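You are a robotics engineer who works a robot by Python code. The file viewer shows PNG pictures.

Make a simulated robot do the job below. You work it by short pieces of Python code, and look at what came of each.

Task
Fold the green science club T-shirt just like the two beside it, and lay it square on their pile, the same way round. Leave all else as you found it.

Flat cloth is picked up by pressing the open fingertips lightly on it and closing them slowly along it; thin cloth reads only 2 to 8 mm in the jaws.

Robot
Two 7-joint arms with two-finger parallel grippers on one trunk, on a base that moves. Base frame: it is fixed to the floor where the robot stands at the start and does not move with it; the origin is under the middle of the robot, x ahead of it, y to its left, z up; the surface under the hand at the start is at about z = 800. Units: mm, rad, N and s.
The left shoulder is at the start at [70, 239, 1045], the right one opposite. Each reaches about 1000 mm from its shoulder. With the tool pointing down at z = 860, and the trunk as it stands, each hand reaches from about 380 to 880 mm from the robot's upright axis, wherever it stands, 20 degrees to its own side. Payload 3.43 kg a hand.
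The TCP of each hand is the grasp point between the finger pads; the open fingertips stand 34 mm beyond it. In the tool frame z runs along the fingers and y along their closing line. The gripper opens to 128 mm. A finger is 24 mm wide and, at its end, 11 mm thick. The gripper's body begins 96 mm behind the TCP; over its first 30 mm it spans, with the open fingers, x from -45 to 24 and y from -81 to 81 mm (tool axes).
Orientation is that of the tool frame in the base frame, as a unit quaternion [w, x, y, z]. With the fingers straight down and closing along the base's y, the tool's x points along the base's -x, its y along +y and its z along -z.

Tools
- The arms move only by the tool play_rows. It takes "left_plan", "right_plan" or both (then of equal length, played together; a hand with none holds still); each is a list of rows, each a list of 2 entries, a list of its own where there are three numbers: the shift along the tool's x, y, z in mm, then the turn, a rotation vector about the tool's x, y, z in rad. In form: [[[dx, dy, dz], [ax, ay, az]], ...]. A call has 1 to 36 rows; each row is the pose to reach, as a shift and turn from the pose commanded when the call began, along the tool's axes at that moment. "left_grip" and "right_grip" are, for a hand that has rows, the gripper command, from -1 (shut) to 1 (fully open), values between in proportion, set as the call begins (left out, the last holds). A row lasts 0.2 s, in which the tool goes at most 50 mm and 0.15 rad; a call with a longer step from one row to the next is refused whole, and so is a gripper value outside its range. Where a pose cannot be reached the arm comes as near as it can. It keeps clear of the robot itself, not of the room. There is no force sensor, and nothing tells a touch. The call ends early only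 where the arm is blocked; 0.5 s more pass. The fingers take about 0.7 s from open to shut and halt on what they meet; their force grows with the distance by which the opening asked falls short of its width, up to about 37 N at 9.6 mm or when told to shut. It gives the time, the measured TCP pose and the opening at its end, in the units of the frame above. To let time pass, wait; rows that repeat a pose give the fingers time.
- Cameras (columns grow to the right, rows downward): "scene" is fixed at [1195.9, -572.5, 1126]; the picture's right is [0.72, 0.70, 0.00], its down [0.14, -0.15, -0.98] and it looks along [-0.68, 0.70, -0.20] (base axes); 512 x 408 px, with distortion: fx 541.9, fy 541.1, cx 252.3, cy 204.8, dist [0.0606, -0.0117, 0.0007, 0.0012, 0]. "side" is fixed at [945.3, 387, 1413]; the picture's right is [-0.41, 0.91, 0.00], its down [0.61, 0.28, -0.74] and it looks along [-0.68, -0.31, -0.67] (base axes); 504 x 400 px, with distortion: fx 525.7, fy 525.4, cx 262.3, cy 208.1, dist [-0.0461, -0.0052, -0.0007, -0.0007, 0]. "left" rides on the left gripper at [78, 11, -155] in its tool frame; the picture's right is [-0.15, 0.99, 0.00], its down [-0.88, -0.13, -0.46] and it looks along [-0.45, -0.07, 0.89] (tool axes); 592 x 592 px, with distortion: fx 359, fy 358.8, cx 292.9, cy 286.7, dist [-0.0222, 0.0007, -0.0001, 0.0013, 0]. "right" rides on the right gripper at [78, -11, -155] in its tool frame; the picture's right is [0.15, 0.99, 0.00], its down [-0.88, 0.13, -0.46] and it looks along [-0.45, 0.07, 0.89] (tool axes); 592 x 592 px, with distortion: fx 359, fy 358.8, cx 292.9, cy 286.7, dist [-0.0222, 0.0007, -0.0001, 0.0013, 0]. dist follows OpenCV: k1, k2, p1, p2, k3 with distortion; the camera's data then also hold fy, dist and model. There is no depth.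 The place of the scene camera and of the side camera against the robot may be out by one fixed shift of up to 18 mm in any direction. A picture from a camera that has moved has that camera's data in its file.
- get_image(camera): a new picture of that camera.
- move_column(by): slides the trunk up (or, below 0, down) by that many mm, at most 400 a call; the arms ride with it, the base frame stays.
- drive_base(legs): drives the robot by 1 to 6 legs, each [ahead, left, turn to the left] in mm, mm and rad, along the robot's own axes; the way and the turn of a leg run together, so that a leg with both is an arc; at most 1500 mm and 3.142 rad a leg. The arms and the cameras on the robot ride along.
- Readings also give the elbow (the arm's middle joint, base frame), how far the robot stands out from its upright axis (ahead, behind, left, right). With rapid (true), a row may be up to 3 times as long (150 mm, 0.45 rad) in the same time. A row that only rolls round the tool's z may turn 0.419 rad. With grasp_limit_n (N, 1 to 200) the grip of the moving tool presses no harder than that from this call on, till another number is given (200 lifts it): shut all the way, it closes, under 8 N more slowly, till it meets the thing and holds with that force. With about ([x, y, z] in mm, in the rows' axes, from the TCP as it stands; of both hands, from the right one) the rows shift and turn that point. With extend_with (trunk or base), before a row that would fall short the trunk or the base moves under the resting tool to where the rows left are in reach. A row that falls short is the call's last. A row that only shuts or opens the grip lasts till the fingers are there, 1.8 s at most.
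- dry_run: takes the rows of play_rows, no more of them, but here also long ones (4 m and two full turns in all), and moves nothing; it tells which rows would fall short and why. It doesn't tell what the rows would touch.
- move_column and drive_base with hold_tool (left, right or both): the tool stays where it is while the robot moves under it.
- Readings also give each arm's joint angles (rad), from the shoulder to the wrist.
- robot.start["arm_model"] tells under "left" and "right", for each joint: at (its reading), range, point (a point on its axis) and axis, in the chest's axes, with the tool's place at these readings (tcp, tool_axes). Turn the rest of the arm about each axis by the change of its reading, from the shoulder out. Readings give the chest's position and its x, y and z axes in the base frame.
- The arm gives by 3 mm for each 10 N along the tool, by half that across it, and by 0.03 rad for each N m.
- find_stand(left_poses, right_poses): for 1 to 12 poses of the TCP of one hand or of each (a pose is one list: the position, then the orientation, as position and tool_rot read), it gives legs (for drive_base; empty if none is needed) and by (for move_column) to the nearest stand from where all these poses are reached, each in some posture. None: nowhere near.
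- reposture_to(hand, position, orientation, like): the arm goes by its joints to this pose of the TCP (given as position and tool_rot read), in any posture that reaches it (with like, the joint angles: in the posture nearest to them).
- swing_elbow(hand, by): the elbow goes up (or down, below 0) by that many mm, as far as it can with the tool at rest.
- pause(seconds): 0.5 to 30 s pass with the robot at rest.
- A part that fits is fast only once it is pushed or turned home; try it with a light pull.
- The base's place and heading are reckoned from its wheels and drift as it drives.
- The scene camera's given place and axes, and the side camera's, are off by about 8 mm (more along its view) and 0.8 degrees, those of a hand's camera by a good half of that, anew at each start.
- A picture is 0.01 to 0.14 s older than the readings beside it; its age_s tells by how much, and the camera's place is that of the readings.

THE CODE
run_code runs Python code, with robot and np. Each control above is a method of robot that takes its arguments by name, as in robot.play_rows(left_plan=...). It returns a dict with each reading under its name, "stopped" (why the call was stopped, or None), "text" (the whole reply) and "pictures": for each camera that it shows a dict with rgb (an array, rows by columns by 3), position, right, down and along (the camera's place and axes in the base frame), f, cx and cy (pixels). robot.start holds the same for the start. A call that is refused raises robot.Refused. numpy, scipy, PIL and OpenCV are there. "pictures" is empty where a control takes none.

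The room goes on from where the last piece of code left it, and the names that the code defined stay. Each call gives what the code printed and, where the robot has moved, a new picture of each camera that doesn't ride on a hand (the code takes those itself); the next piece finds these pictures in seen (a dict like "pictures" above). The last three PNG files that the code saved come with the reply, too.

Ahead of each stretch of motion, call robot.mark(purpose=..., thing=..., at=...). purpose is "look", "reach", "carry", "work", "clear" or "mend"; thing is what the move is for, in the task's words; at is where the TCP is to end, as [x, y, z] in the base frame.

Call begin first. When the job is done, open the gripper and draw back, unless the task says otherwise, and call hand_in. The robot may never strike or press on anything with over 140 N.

Request:
begin()

```text
The code runs in /workdir/runs/start0.
time_s: 0.0
left_position: [575.9, 443.3, 971.4]
left_tool_rot: [-0.001, 0.001, 1.0, -0.001]
left_finger_gap: 128.0
left_joint angles: [1.592, 1.051, -1.143, 1.674, 1.63, -2.011, 0.639]
left_elbow: [307.2, 596.5, 1062.5]
right_position: [506.7, -124.7, 965.3]
right_tool_rot: [-0.001, 0.0, 1.0, -0.001]
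right_finger_gap: 127.9
right_joint angles: [1.587, 0.529, -1.124, 2.0, -1.36, 1.976, -1.623]
right_elbow: [457.1, -430.1, 1064.3]
trunk travel left (down, up): [-525.0, 415.0]
robot x, y, heading: [2.3, -0.8, -0.002]
stands out: [634.0, 299.0, 678.0, 509.0]
chest position: [4.6, 0.1, 1044.9]
chest axes: [[1.0, 0.0, -0.0041], [0.0, 1.0, -0.0011], [0.0041, 0.0011, 1.0]]
at 0 s; pictures: scene, side
```

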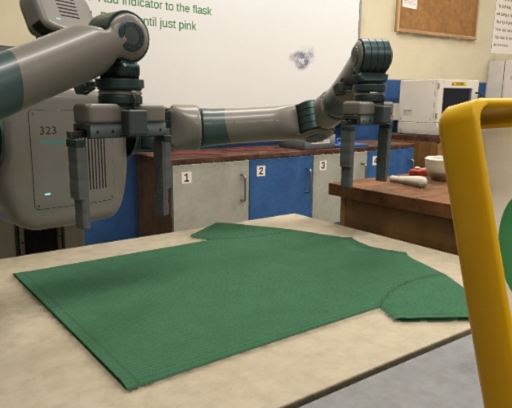

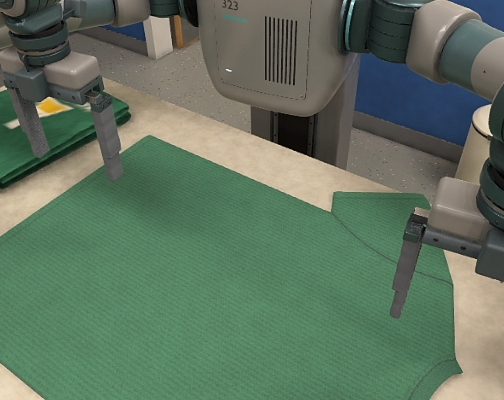

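```python
from PIL import Image
import json
print(robot.start.keys())
print({k:v for k,v in robot.start.items() if k not in('pictures','text')})
P={}
for c in ['left','right','scene','side']:
    r=robot.get_image(camera=c)
    p=r['pictures'][c]; P[c]=p
    print(c,{k:v for k,v in p.items() if k!='rgb'})
    Image.fromarray(p['rgb']).resize((p['rgb'].shape[1]*2,p['rgb'].shape[0]*2),Image.LANCZOS).save(f'{c}0.png')
```

```text
dict_keys(['stopped', 'text', 'time_s', 'left_position', 'left_tool_rot', 'left_finger_gap', 'left_joint angles', 'left_elbow', 'right_position', 'right_tool_rot', 'right_finger_gap', 'right_joint angles', 'right_elbow', 'trunk travel left (down, up)', 'robot x, y, heading', 'stands out', 'chest position', 'chest axes', 'pictures', 'arm_model'])
{'stopped': None, 'time_s': 0.0, 'left_position': [575.9, 443.3, 971.4], 'left_tool_rot': [-0.001, 0.001, 1.0, -0.001], 'left_finger_gap': 128.0, 'left_joint angles': [1.592, 1.051, -1.143, 1.674, 1.63, -2.011, 0.639], 'left_elbow': [307.2, 596.5, 1062.5], 'right_position': [506.7, -124.7, 965.3], 'right_tool_rot': [-0.001, 0.0, 1.0, -0.001], 'right_finger_gap': 127.9, 'right_joint angles': [1.587, 0.529, -1.124, 2.0, -1.36, 1.976, -1.623], 'right_elbow': [457.1, -430.1, 1064.3], 'trunk travel left (down, up)': [-525.0, 415.0], 'robot x, y, heading': [2.3, -0.8, -0.002], 'stands out': [634.0, 299.0, 678.0, 509.0], 'chest position': [4.6, 0.1, 1044.9], 'chest axes': [[1.0, 0.0, -0.0041], [0.0, 1.0, -0.0011], [0.0041, 0.0011, 1.0]], 'arm_model': {'left': {'at': [1.59244, 1.05034, -1.14302, 1.67412, 1.62996, -2.01132, 0.63931], 'range': [[-1.15192, 2.96706], [-0.40143, 2.56563], [-2.56563, 2.56563], [0.03491, 2.51327], [-2.86234, 2.86234], [-2.00713, 2.00713], [-3.00197, 3.00197]], 'point': [[65.8, 162.2, 0.8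], [65.8, 238.3, 0.9], [129.7, 349.8, 2.6], [304.1, 595.2, 20.9], [400.8, 563.7, 69.2], [566.3, 440.1, 167.8], [566.7, 440.2, 112.8]], 'axis': [[0.0, -1.0, -0.0011], [-0.0257, -0.0011, 0.9997], [-0.4971, -0.8676, -0.0137], [0.3831, -0.2053, -0.9006], [-0.7232, 0.5399, -0.4307], [-0.5963, -0.8027, -0.0051], [-0.0069, -0.0012, 1.0]], 'slides': [False, False, False, False, False, False, False], 'tcp': [567.9, 440.4, -68.2], 'tool_axes': [[-1.0, -0.0004, -0.0069], [-0.0004, 1.0, 0.0012], [0.0069, 0.0012, -1.0]]}, 'right': {'at': [1.58633, 0.52936, -1.12382, 2.00067, -1.35979, 1.97554, -1.62368], 'range': [[-1.15192, 2.96706], [-0.40143, 2.56563], [-2.56563, 2.56563], [0.03491, 2.51327], [-2.86234, 2.86234], [-2.00713, 2.00713], [-3.00197, 3.00197]], 'point': [[65.8, -164.4, 0.5], [65.8, -240.5, 0.4], [176.7, -305.4, 2.5], [450.0, -431.5, 21.8], [486.7, -337.1, 70.8], [497.4, -127.0, 161.2], [497.8, -127.0, 106.2]], 'axis': [[0.0, -1.0, -0.0011], [0.0196, 0.0011, -0.9998], [0.863, -0.505, 0.0164], [-0.2359, -0.374, 0.8969], [0.0465, 0.9176, 0.3948], [-0.9985, 0.0536, -0.0068], [0.0068, 0.0007, -1.0]], 'slides': [False, False, False, False, False, False, False], 'tcp': [499.0, -126.9, -74.8], 'tool_axes': [[-1.0, 0.0008, -0.0068], [0.0008, 1.0, 0.0007], [0.0068, 0.0007, -1.0]]}}}
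left {'position': array([ 498.6,  453.2, 1126.6]), 'right': array([ 1.466e-01,  9.892e-01, -8.000e-04]), 'down': array([ 0.8809, -0.1302,  0.4551]), 'along': array([ 0.4501, -0.0675, -0.8904]), 'f': 359.0, 'cx': 292.9, 'cy': 286.7, 'fy': 358.8, 'dist': array([-0.0222,  0.0007, -0.0001,  0.0013,  0.    ]), 'model': 'radial', 'age_s': 0.014}
right {'position': array([ 429. , -135.6, 1122.2]), 'right': array([-0.145 ,  0.9894, -0.0014]), 'down': array([0.8814, 0.1298, 0.4542]), 'along': array([ 0.4495,  0.0648, -0.8909]), 'f': 359.0, 'cx': 292.9, 'cy': 286.7, 'fy': 358.8, 'dist': array([-0.0222,  0.0007, -0.0001,  0.0013,  0.    ]), 'model': 'radial', 'age_s': 0.025}
scene {'position': array([1195.9, -572.5, 1126. ]), 'right': array([0.7186, 0.6954, 0.    ]), 'down': array([ 0.1415, -0.1463, -0.9791]), 'along': array([-0.6809,  0.7036, -0.2035]), 'f': 541.9, 'cx': 252.3, 'cy': 204.8, 'fy': 541.1, 'dist': array([ 0.0606, -0.0117,  0.0007,  0.0012,  0.    ]), 'model': 'radial', 'age_s': 0.033}
side {'position': array([ 945.3,  387. , 1413. ]), 'right': array([-0.4134,  0.9106,  0.    ]), 'down': array([ 0.6103,  0.2771, -0.7422]), 'along': array([-0.6758, -0.3068, -0.6702]), 'f': 525.7, 'cx': 262.3, 'cy': 208.1, 'fy': 525.4, 'dist': array([-0.0461, -0.0052, -0.0007, -0.0007,  0.    ]), 'model': 'radial', 'age_s': 0.036}
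at 0 s; pictures: right0.png, scene0.png, side0.png
```

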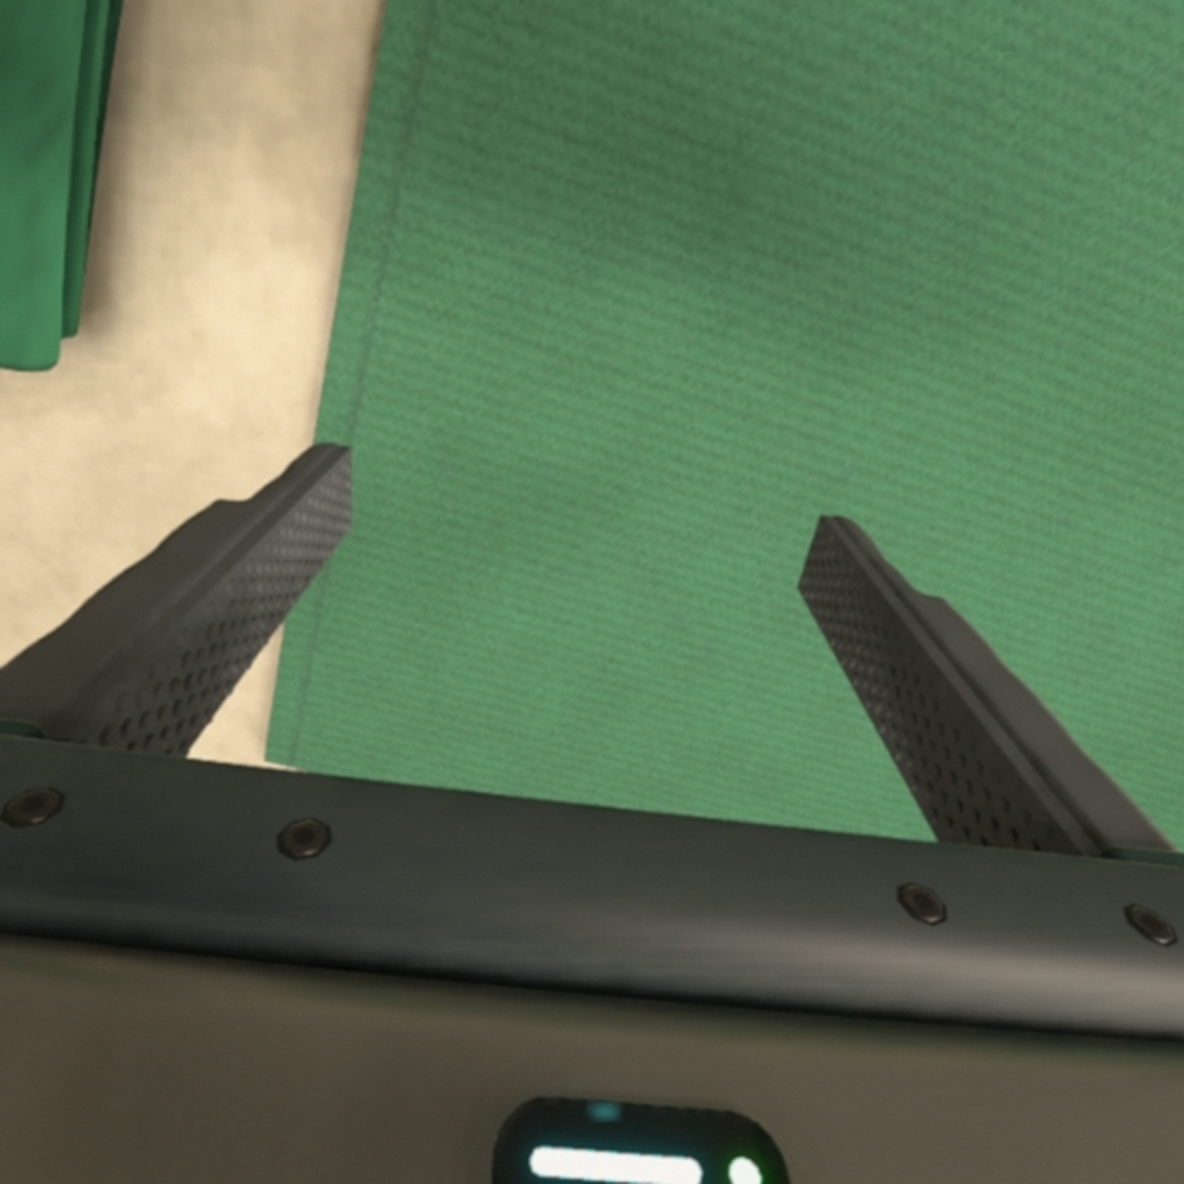

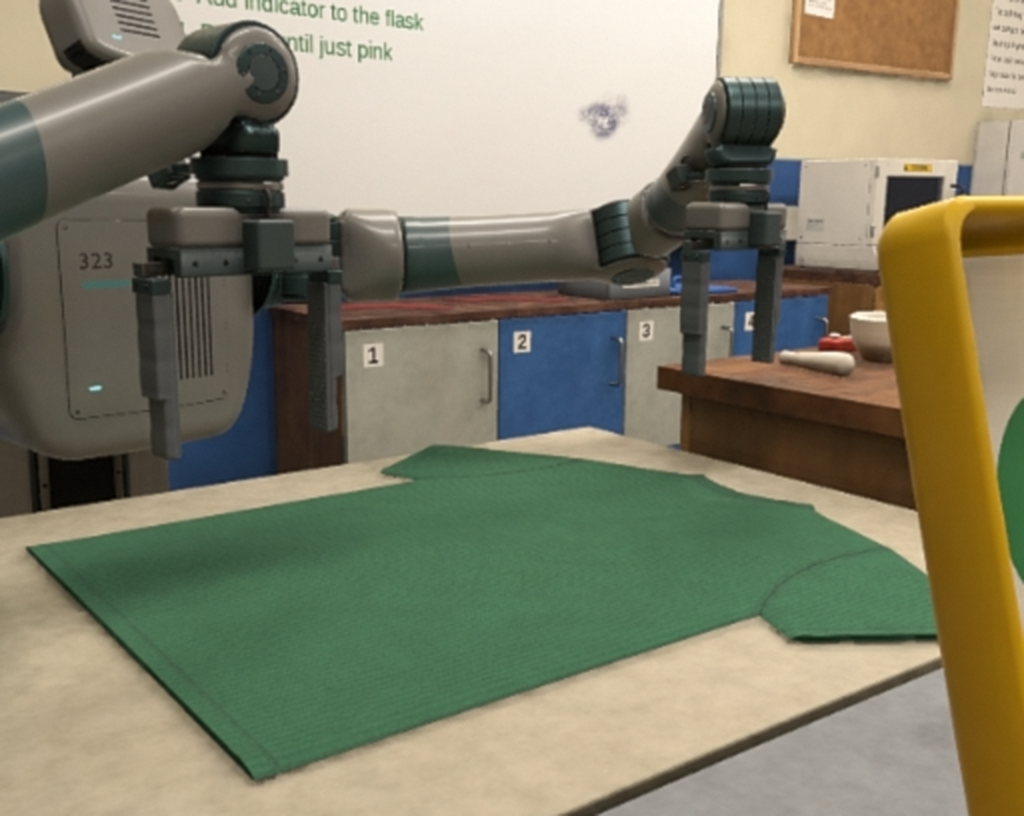

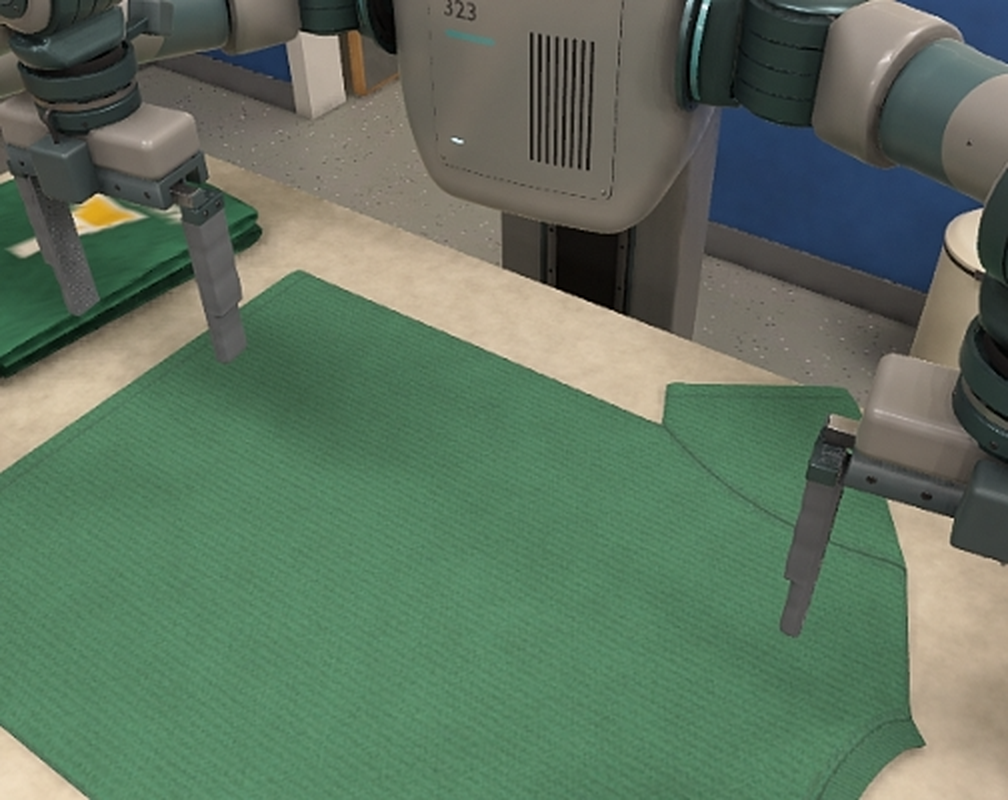

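View /workdir/runs/start0/left0.png

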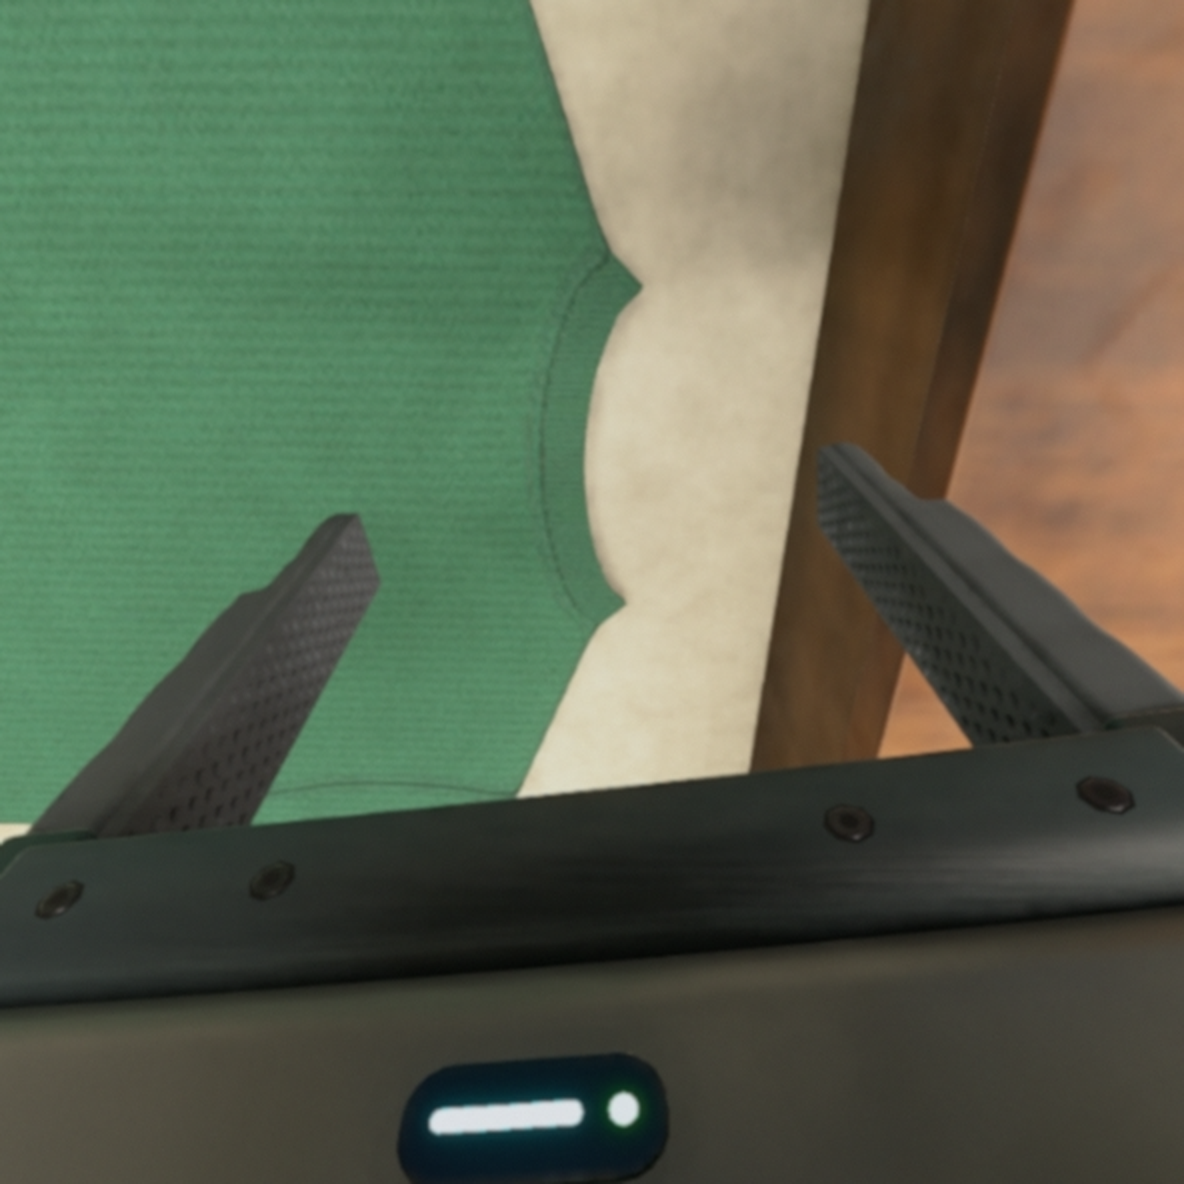

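```python
import cv2
from scipy.spatial.transform import Rotation as Rot
def Kof(p): return np.array([[p['f'],0,p['cx']],[0,p['fy'],p['cy']],[0,0,1.]])
def Rof(p): return np.array([p['right'],p['down'],p['along']])
def ray(p,u,v):
    n=cv2.undistortPoints(np.array([[[u,v]]],float),Kof(p),np.array(p['dist'],float))[0,0]
    d=Rof(p).T@np.array([n[0],n[1],1]); return d/np.linalg.norm(d)
def bp(p,u,v,z=800):
    d=ray(p,u,v); o=np.array(p['position']); return o+d*(z-o[2])/d[2]
def proj(p,X):
    X=np.atleast_2d(np.array(X,float)); c=(X-np.array(p['position']))@Rof(p).T
    x=c[:,0]/c[:,2]; y=c[:,1]/c[:,2]; k1,k2,p1,p2,k3=p['dist']; r2=x*x+y*y
    s=1+k1*r2+k2*r2**2
    xd=x*s+2*p1*x*y+p2*(r2+2*x*x); yd=y*s+p1*(r2+2*y*y)+2*p2*x*y
    uv=np.stack([p['f']*xd+p['cx'],p['fy']*yd+p['cy']],1)
    uv[(c[:,2]<=0)|(r2>3)]=-1000
    return uv
def ortho(p,z=800,xr=(200,1000),yr=(-600,600),s=1.0,grid=True):
    # picture: up=+x, left=+y
    xs=np.arange(xr[1],xr[0],-1/s); ys=np.arange(yr[1],yr[0],-1/s)
    X,Y=np.meshgrid(xs,ys,indexing='ij')
    uv=proj(p,np.stack([X.ravel(),Y.ravel(),np.full(X.size,z)],1)).astype(np.float32)
    im=cv2.remap(p['rgb'],uv[:,0].reshape(X.shape),uv[:,1].reshape(X.shape),cv2.INTER_CUBIC)
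    im=np.ascontiguousarray(im)
    if grid:
        ov=im.copy()
        for x in range(int(np.ceil(xr[0]/50)*50),xr[1]+1,50):
            r=int(round((xr[1]-x)*s)); cv2.line(ov,(0,r),(im.shape[1],r),(255,255,255) if x%100==0 else (160,160,160),1)
        for y in range(int(np.ceil(yr[0]/50)*50),yr[1]+1,50):
            c=int(round((yr[1]-y)*s)); cv2.line(ov,(c,0),(c,im.shape[0]),(255,255,255) if y%100==0 else (160,160,160),1)
        im=cv2.addWeighted(im,0.7,ov,0.3,0)
        for x in range(int(np.ceil(xr[0]/100)*100),xr[1]+1,100):
            cv2.putText(im,str(x),(2,int((xr[1]-x)*s)-2),0,0.45,(255,60,60),1,cv2.LINE_AA)
        for y in range(int(np.ceil(yr[0]/100)*100),yr[1]+1,100):
            cv2.putText(im,str(y),(int((yr[1]-y)*s)+2,14),0,0.45,(255,255,0),1,cv2.LINE_AA)
    return im
def save(im,n): Image.fromarray(im).save(n)
save(ortho(P['scene']),'o1.png'); save(ortho(P['side']),'o2.png')
a=ortho(P['left']); b=ortho(P['right']); a[:,480:]=b[:,480:]; save(a,'o3.png')
def tri(obs):
    A=np.zeros((3,3));B=np.zeros(3)
    for p,u,v in obs:
        d=ray(p,u,v);M=np.eye(3)-np.outer(d,d);A+=M;B+=M@np.array(p['position'])
    X=np.linalg.solve(A,B)
    return X,[np.round(proj(p,X)[0]-[u,v],1) for p,u,v in obs]
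print('hem near',tri([(P['scene'],13,274),(P['side'],150,134.5)]))
print('hem far',tri([(P['scene'],128,390),(P['right'],132.5,380)]))
print('armpit near',tri([(P['scene'],206,240),(P['side'],331,211.5)]))
print('collar near',tri([(P['scene'],352,238),(P['side'],462,371.5),(P['left'],320.5,143)]))
print('collar far',tri([(P['scene'],406,253),(P['left'],313,301)]))
```

```text
hem near (array([ 222.3493945, -193.7973024,  802.2230492]), [array([-0.8, -1. ]), array([0.2, 1.1])])
hem far (array([ 728.27953426, -277.93543043,  810.96803862]), [array([ 2.7, -0.6]), array([-2.2, -1.3])])
armpit near (array([281.99545277, 217.48033444, 794.33843386]), [array([-0.4, -0.5]), array([0.1, 0.8])])
collar near (array([519.45260254, 470.58656055, 799.97821752]), [array([ 3.5, -2.7]), array([-5.3,  4.7]), array([ -3. , -14.7])])
collar far (array([673.43830062, 441.49642898, 800.0714299 ]), [array([ 4.7, -1.7]), array([-6.2, -7.6])])
at 0 s; pictures: o1.png, o2.png, o3.png
```

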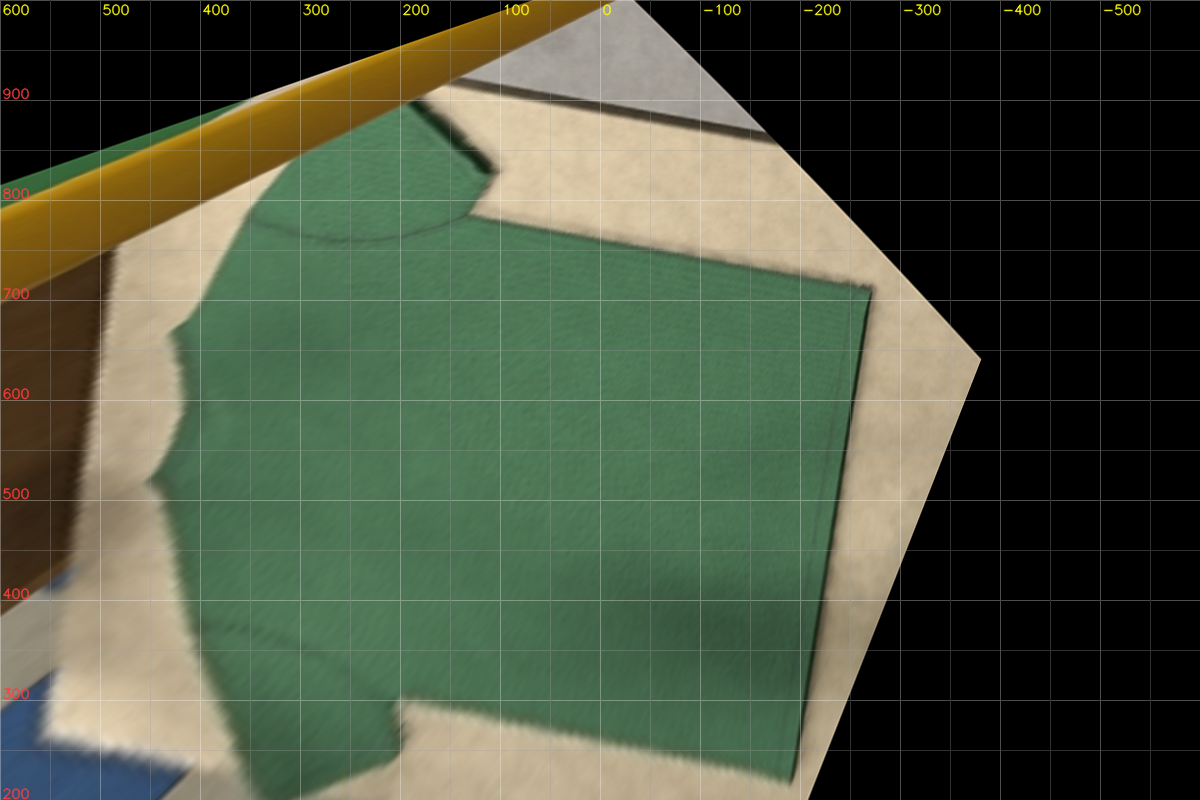

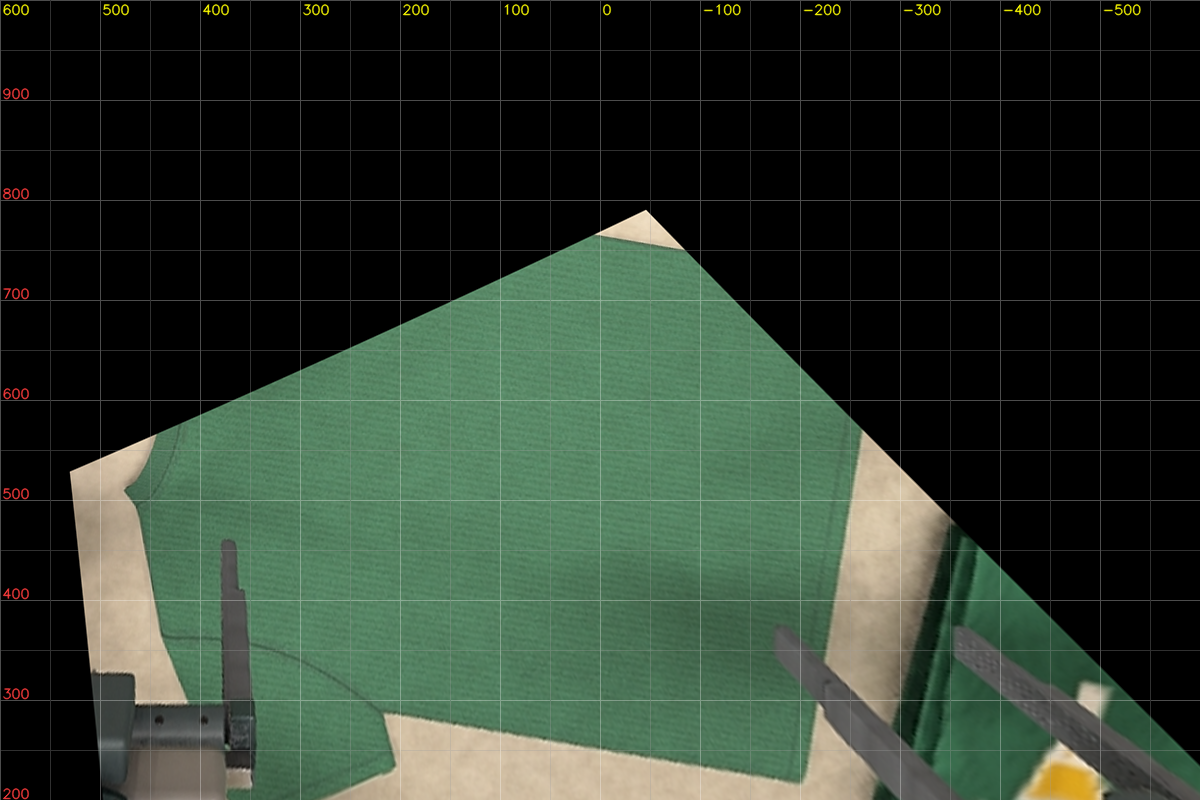

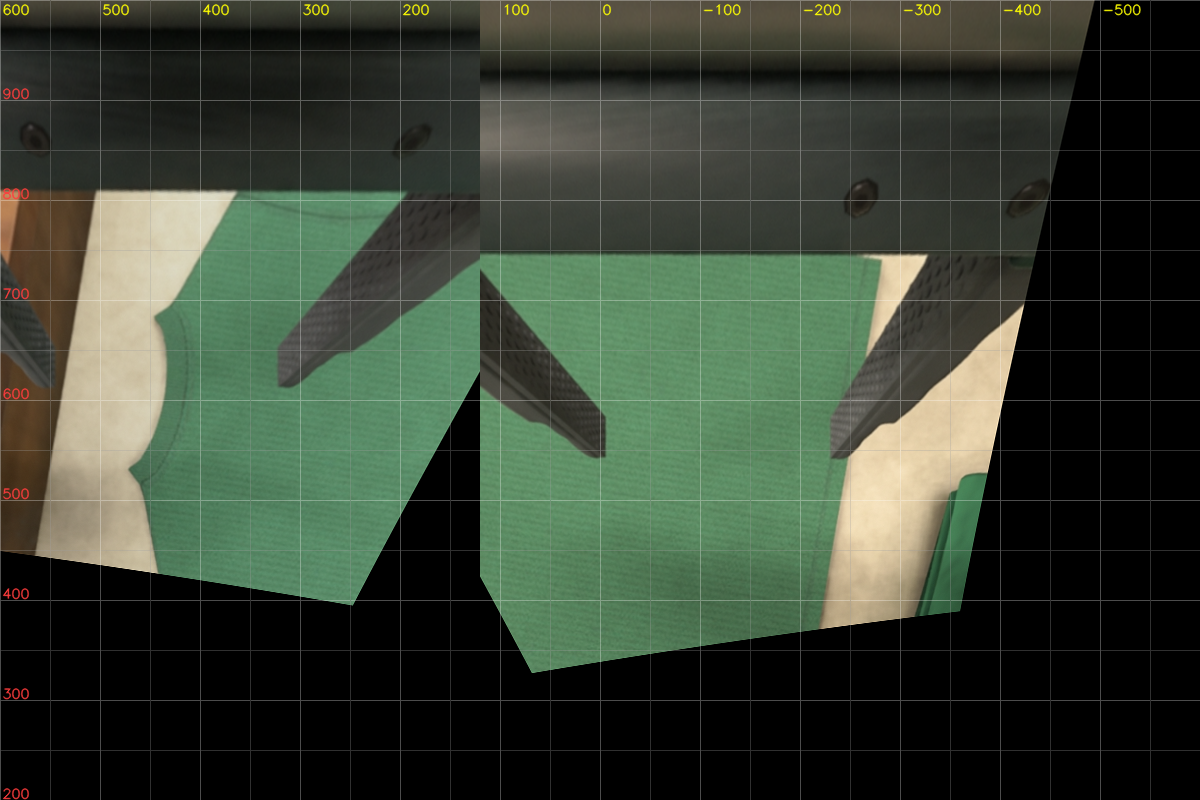

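```python
def q2R(q): return Rot.from_quat([q[1],q[2],q[3],q[0]])
def R2q(R): q=R.as_quat(); return [q[3],q[0],q[1],q[2]]
DOWN=Rot.from_matrix(np.diag([-1.,1,-1]))
def Rz(deg): return Rot.from_rotvec([0,0,np.radians(deg)])
cmd={h:(np.array(robot.start[h+'_position']),q2R(robot.start[h+'_tool_rot'])) for h in('left','right')}
last=robot.start
def rows_of(h,poses):
    p0,R0=cmd[h]
    return [[list(map(float,R0.inv().apply(np.array(p)-p0))),list(map(float,(R0.inv()*R).as_rotvec()))] for p,R in poses]
def interp(a,b,n,ease=True):
    out=[];dv=(a[1].inv()*b[1]).as_rotvec()
    for i in range(1,n+1):
        t=i/n
        if ease: t=0.5*t+0.5*(0.5-0.5*np.cos(np.pi*t))
        out.append((a[0]+(np.array(b[0])-a[0])*t,a[1]*Rot.from_rotvec(dv*t)))
    return out
def nsteps(a,b,v=36,w=0.11):
    return max(1,int(np.ceil(max(np.linalg.norm(np.array(b[0])-a[0])/v,(a[1].inv()*b[1]).magnitude()/w))))
def show(r):
    print('stopped',r['stopped'],'t',r['time_s'])
    for h in('left','right'):
        e=(cmd[h][1].inv()*q2R(r[h+'_tool_rot'])).magnitude()
        print(h,r[h+'_position'],'err',np.round(np.array(r[h+'_position'])-cmd[h][0],1),round(e,3),'gap',r[h+'_finger_gap'],'q',r[h+'_joint angles'],'elb',r[h+'_elbow'])
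    print('chest',r['chest position'],'base',r['robot x, y, heading'])
def play(L=None,R=None,lg=None,rg=None,**kw):
    global last
    a={}
    if L is not None: a['left_plan']=rows_of('left',L)
    if R is not None: a['right_plan']=rows_of('right',R)
    if lg is not None: a['left_grip']=lg
    if rg is not None: a['right_grip']=rg
    r=robot.play_rows(**a,**kw); last=r
    if L is not None: cmd['left']=(np.array(L[-1][0],float),L[-1][1])
    if R is not None: cmd['right']=(np.array(R[-1][0],float),R[-1][1])
    show(r)
    if r['stopped']: print(r['text'])
    return r
def dry(L=None,R=None):
    a={}
    if L is not None: a['left_plan']=rows_of('left',L)
    if R is not None: a['right_plan']=rows_of('right',R)
    r=robot.dry_run(**a); print(r['text']); return r
def pic(c,name=None,k=2):
    p=robot.get_image(camera=c)['pictures'][c]
    if name: Image.fromarray(p['rgb']).resize((p['rgb'].shape[1]*k,p['rgb'].shape[0]*k),Image.LANCZOS).save(name)
    return p
tgt=(np.array([370,-380,1130.]),Rz(-10)*DOWN)
path=interp(cmd['right'],tgt,nsteps(cmd['right'],tgt))
dry(R=path)
```

```text
every row is in reach
at 0 s; pictures: scene, side
```

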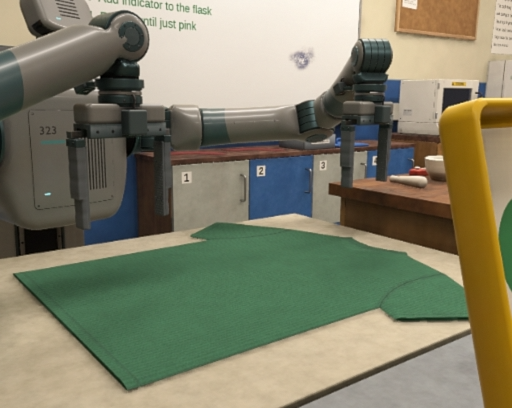

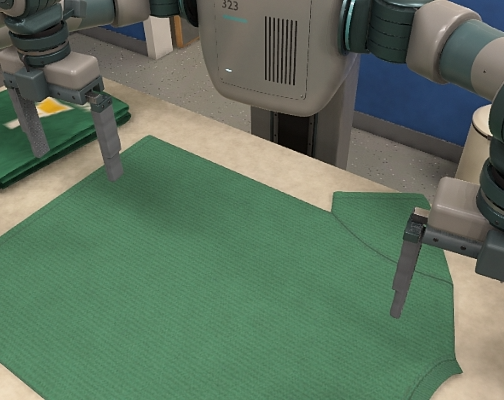

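```python
tgt=(np.array([385,-420,1110.]),Rz(-12)*Rot.from_rotvec([0,np.radians(12),0])*DOWN)
print(tgt[1].as_matrix()[:,2])
path=interp(cmd['right'],tgt,nsteps(cmd['right'],tgt))
d=dry(R=path)
if 'every row' in d['text']:
    robot.mark(purpose='look',thing='pile of folded T-shirts',at=tgt[0].tolist())
    play(R=path)
    pr1=pic('right','r1.png'); ps1=pic('side','s1.png',3)
    save(ortho(pr1,z=830,xr=(50,650),yr=(-750,-150),s=1.8),'o1.png')
```

```text
[-0.20336832  0.04322727 -0.9781476 ]
every row is in reach
stopped None t 3.5
left [575.4, 442.3, 971.8] err [-0.5 -1.   0.4] 0.002 gap 128.0 q [1.592, 1.049, -1.143, 1.669, 1.63, -2.012, 0.637] elb [310.6, 593.3, 1062.9]
right [382.4, -420.0, 1110.5] err [-2.6  0.   0.5] 0.005 gap 127.9 q [2.679, 1.147, -2.114, 1.904, -0.829, 2.012, -2.131] elb [173.5, -616.9, 1217.3]
chest [2.3, 0.4, 1043.4] base [2.3, -0.8, -0.002]
at 4 s; pictures: scene, side, r1.png, s1.png, o1.png
```

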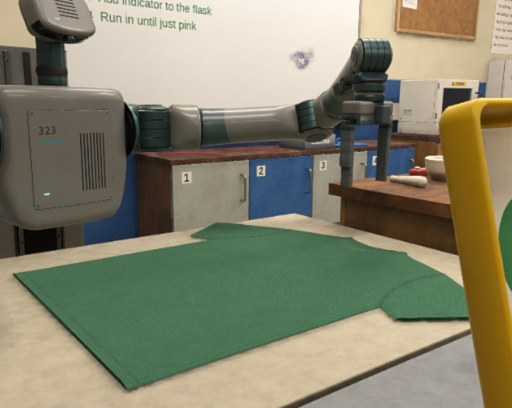

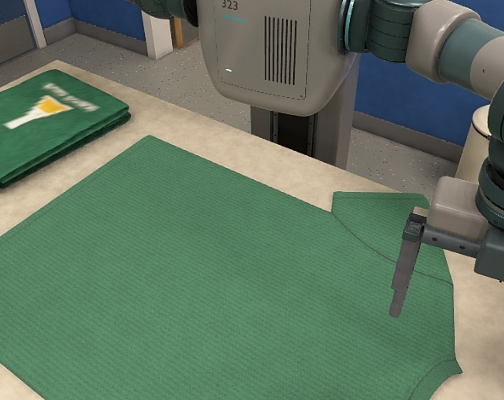

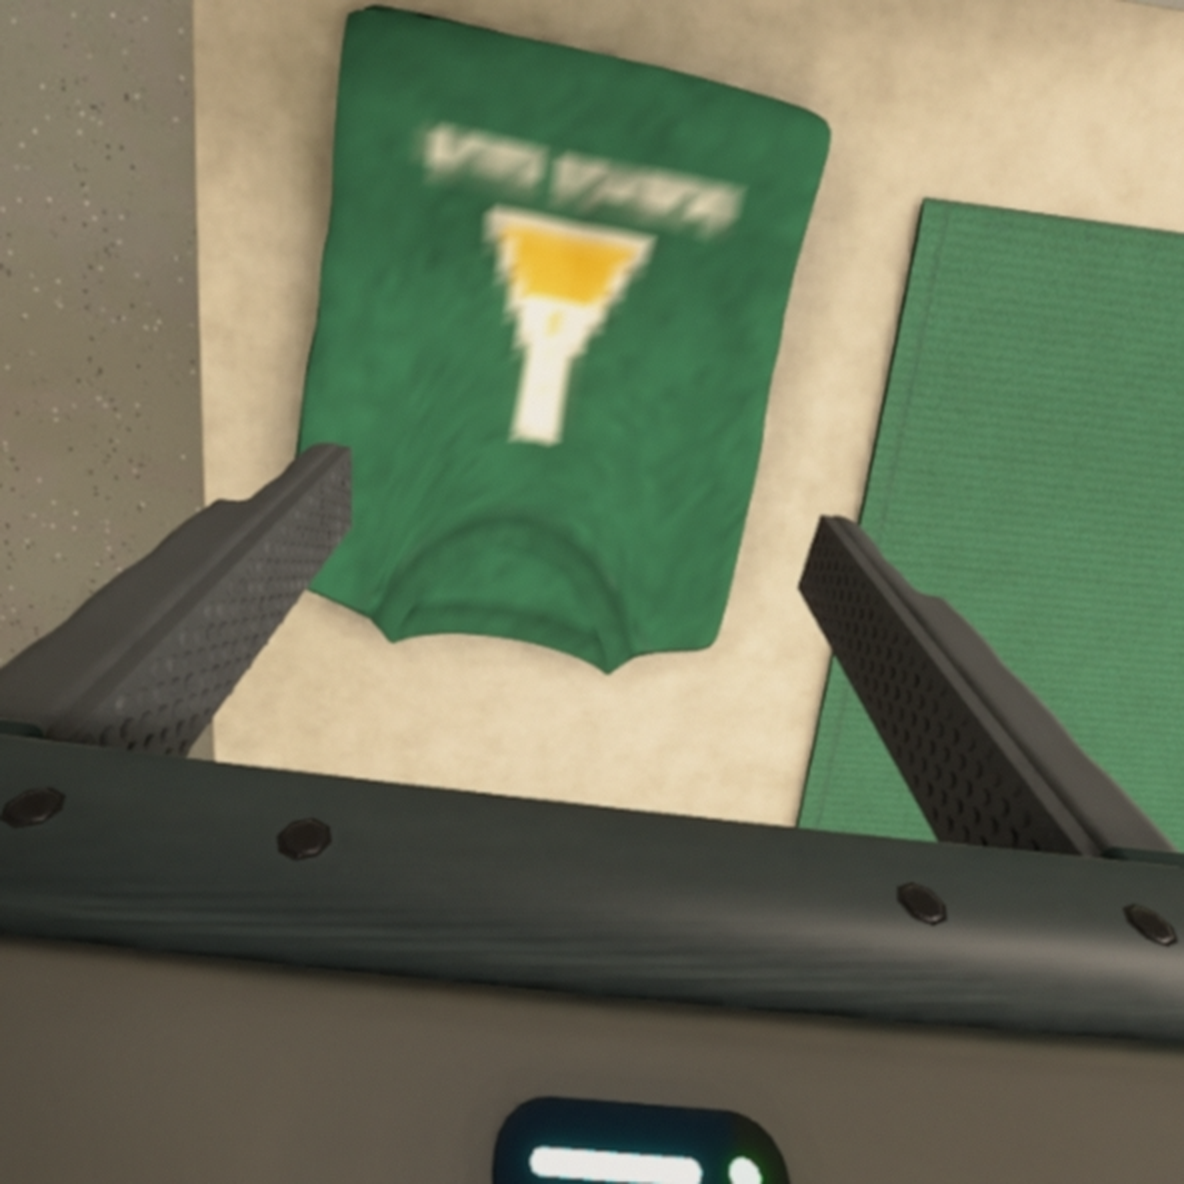

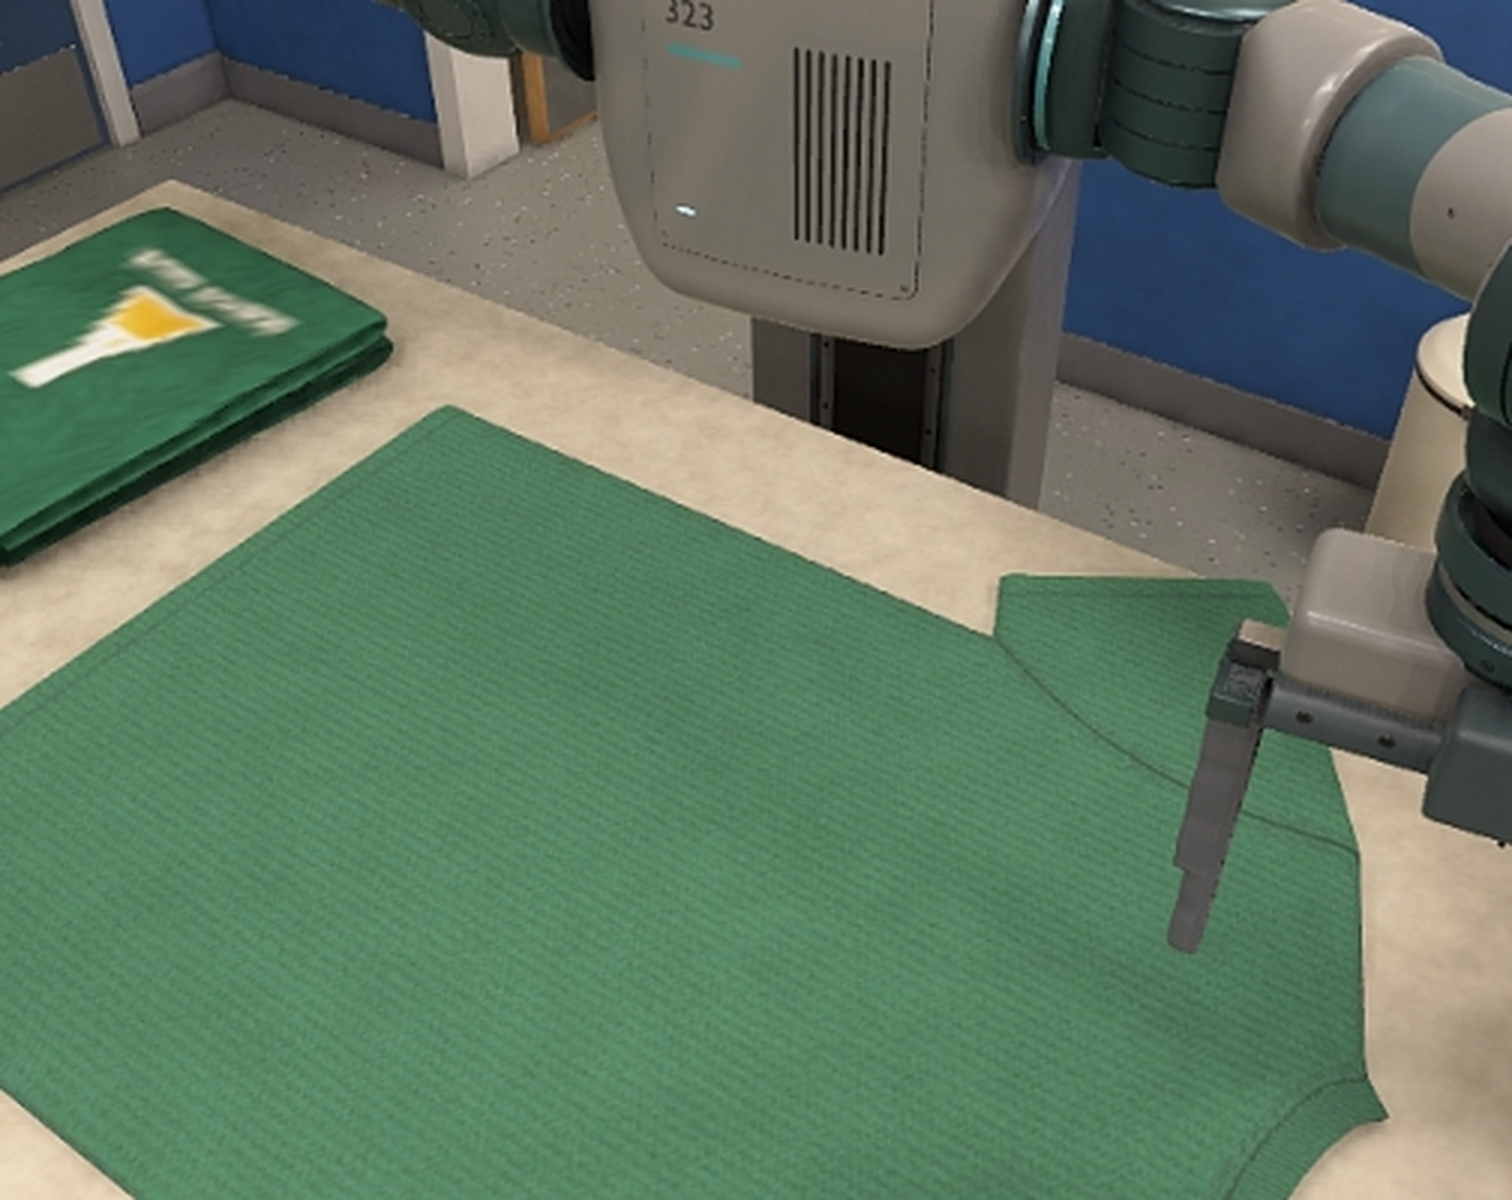

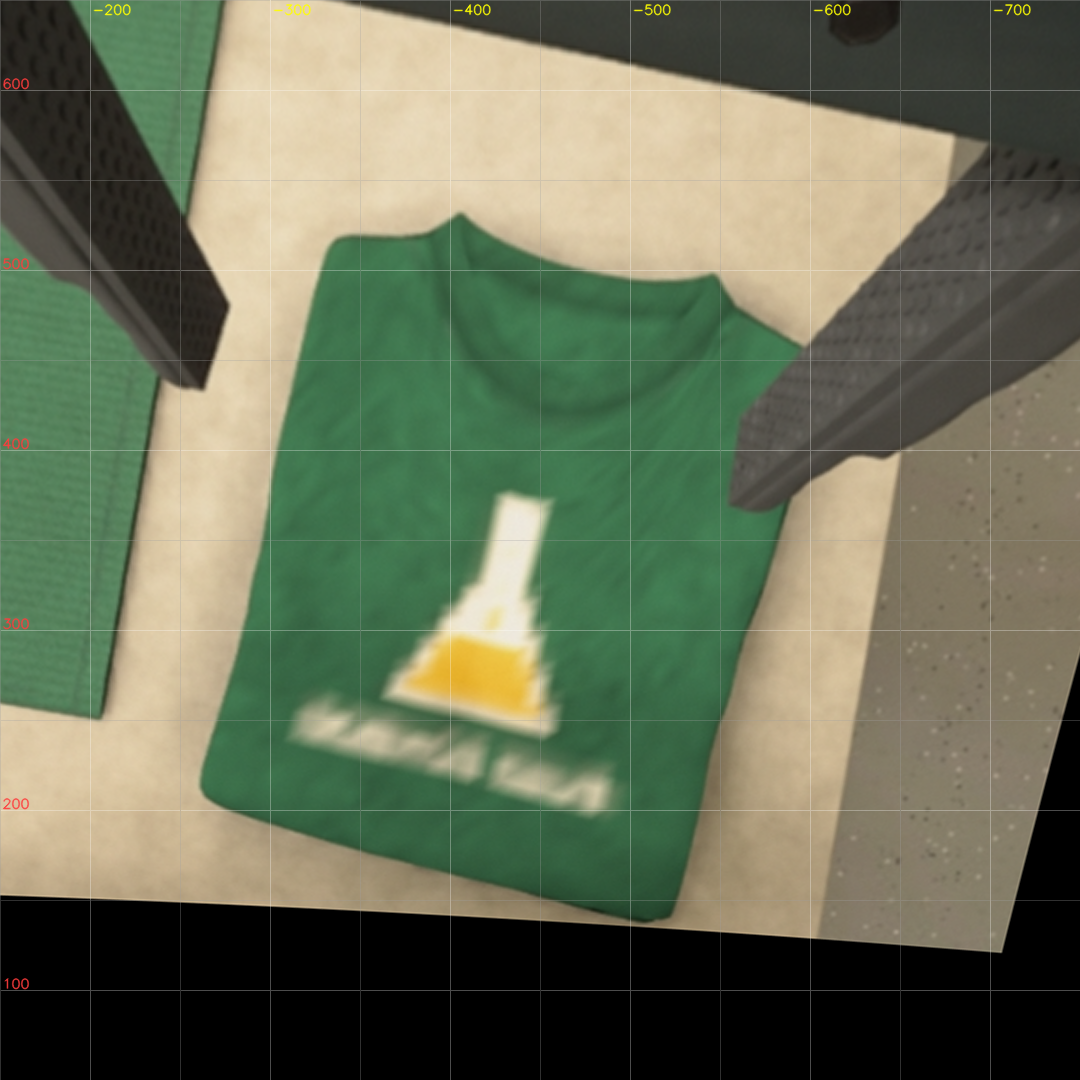

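```python
def crop(p,box,k,name=None,gain=1.0,ticks=True):
    x0,y0,x1,y1=box
    im=p['rgb'][y0:y1,x0:x1].astype(np.float32)
    im=np.clip(255*(im/255)**(1/gain),0,255).astype(np.uint8)
    im=cv2.resize(im,None,fx=k,fy=k,interpolation=cv2.INTER_CUBIC)
    if ticks:
        st=10 if (x1-x0)<=160 else 20 if (x1-x0)<=320 else 50
        for x in range(-(-x0//st)*st,x1,st):
            c=int((x-x0+.5)*k); cv2.line(im,(c,0),(c,8),(255,0,0),1); cv2.putText(im,str(x),(c-10,20),0,0.38,(255,255,0),1,cv2.LINE_AA)
        for y in range(-(-y0//st)*st,y1,st):
            c=int((y-y0+.5)*k); cv2.line(im,(0,c),(8,c),(255,0,0),1); cv2.putText(im,str(y),(10,c+4),0,0.38,(255,255,0),1,cv2.LINE_AA)
    if name: save(im,name)
    return im
def avgpic(c,n=6):
    ps=[robot.get_image(camera=c)['pictures'][c] for i in range(n)]
    p=dict(ps[-1]); p['rgb']=np.mean([q['rgb'] for q in ps],0).round().astype(np.uint8); return p
ps1=avgpic('side'); pc1=avgpic('scene'); pr1=avgpic('right'); pl1=avgpic('left')
crop(ps1,(0,50,160,200),7,'c1.png',1.5)
crop(P['right'],(0,0,120,210),5,'c2.png',1.5)
crop(pc1,(180,200,500,400),4,'c3.png',1.3)
```

```text
at 4 s; pictures: c1.png, c2.png, c3.png
```

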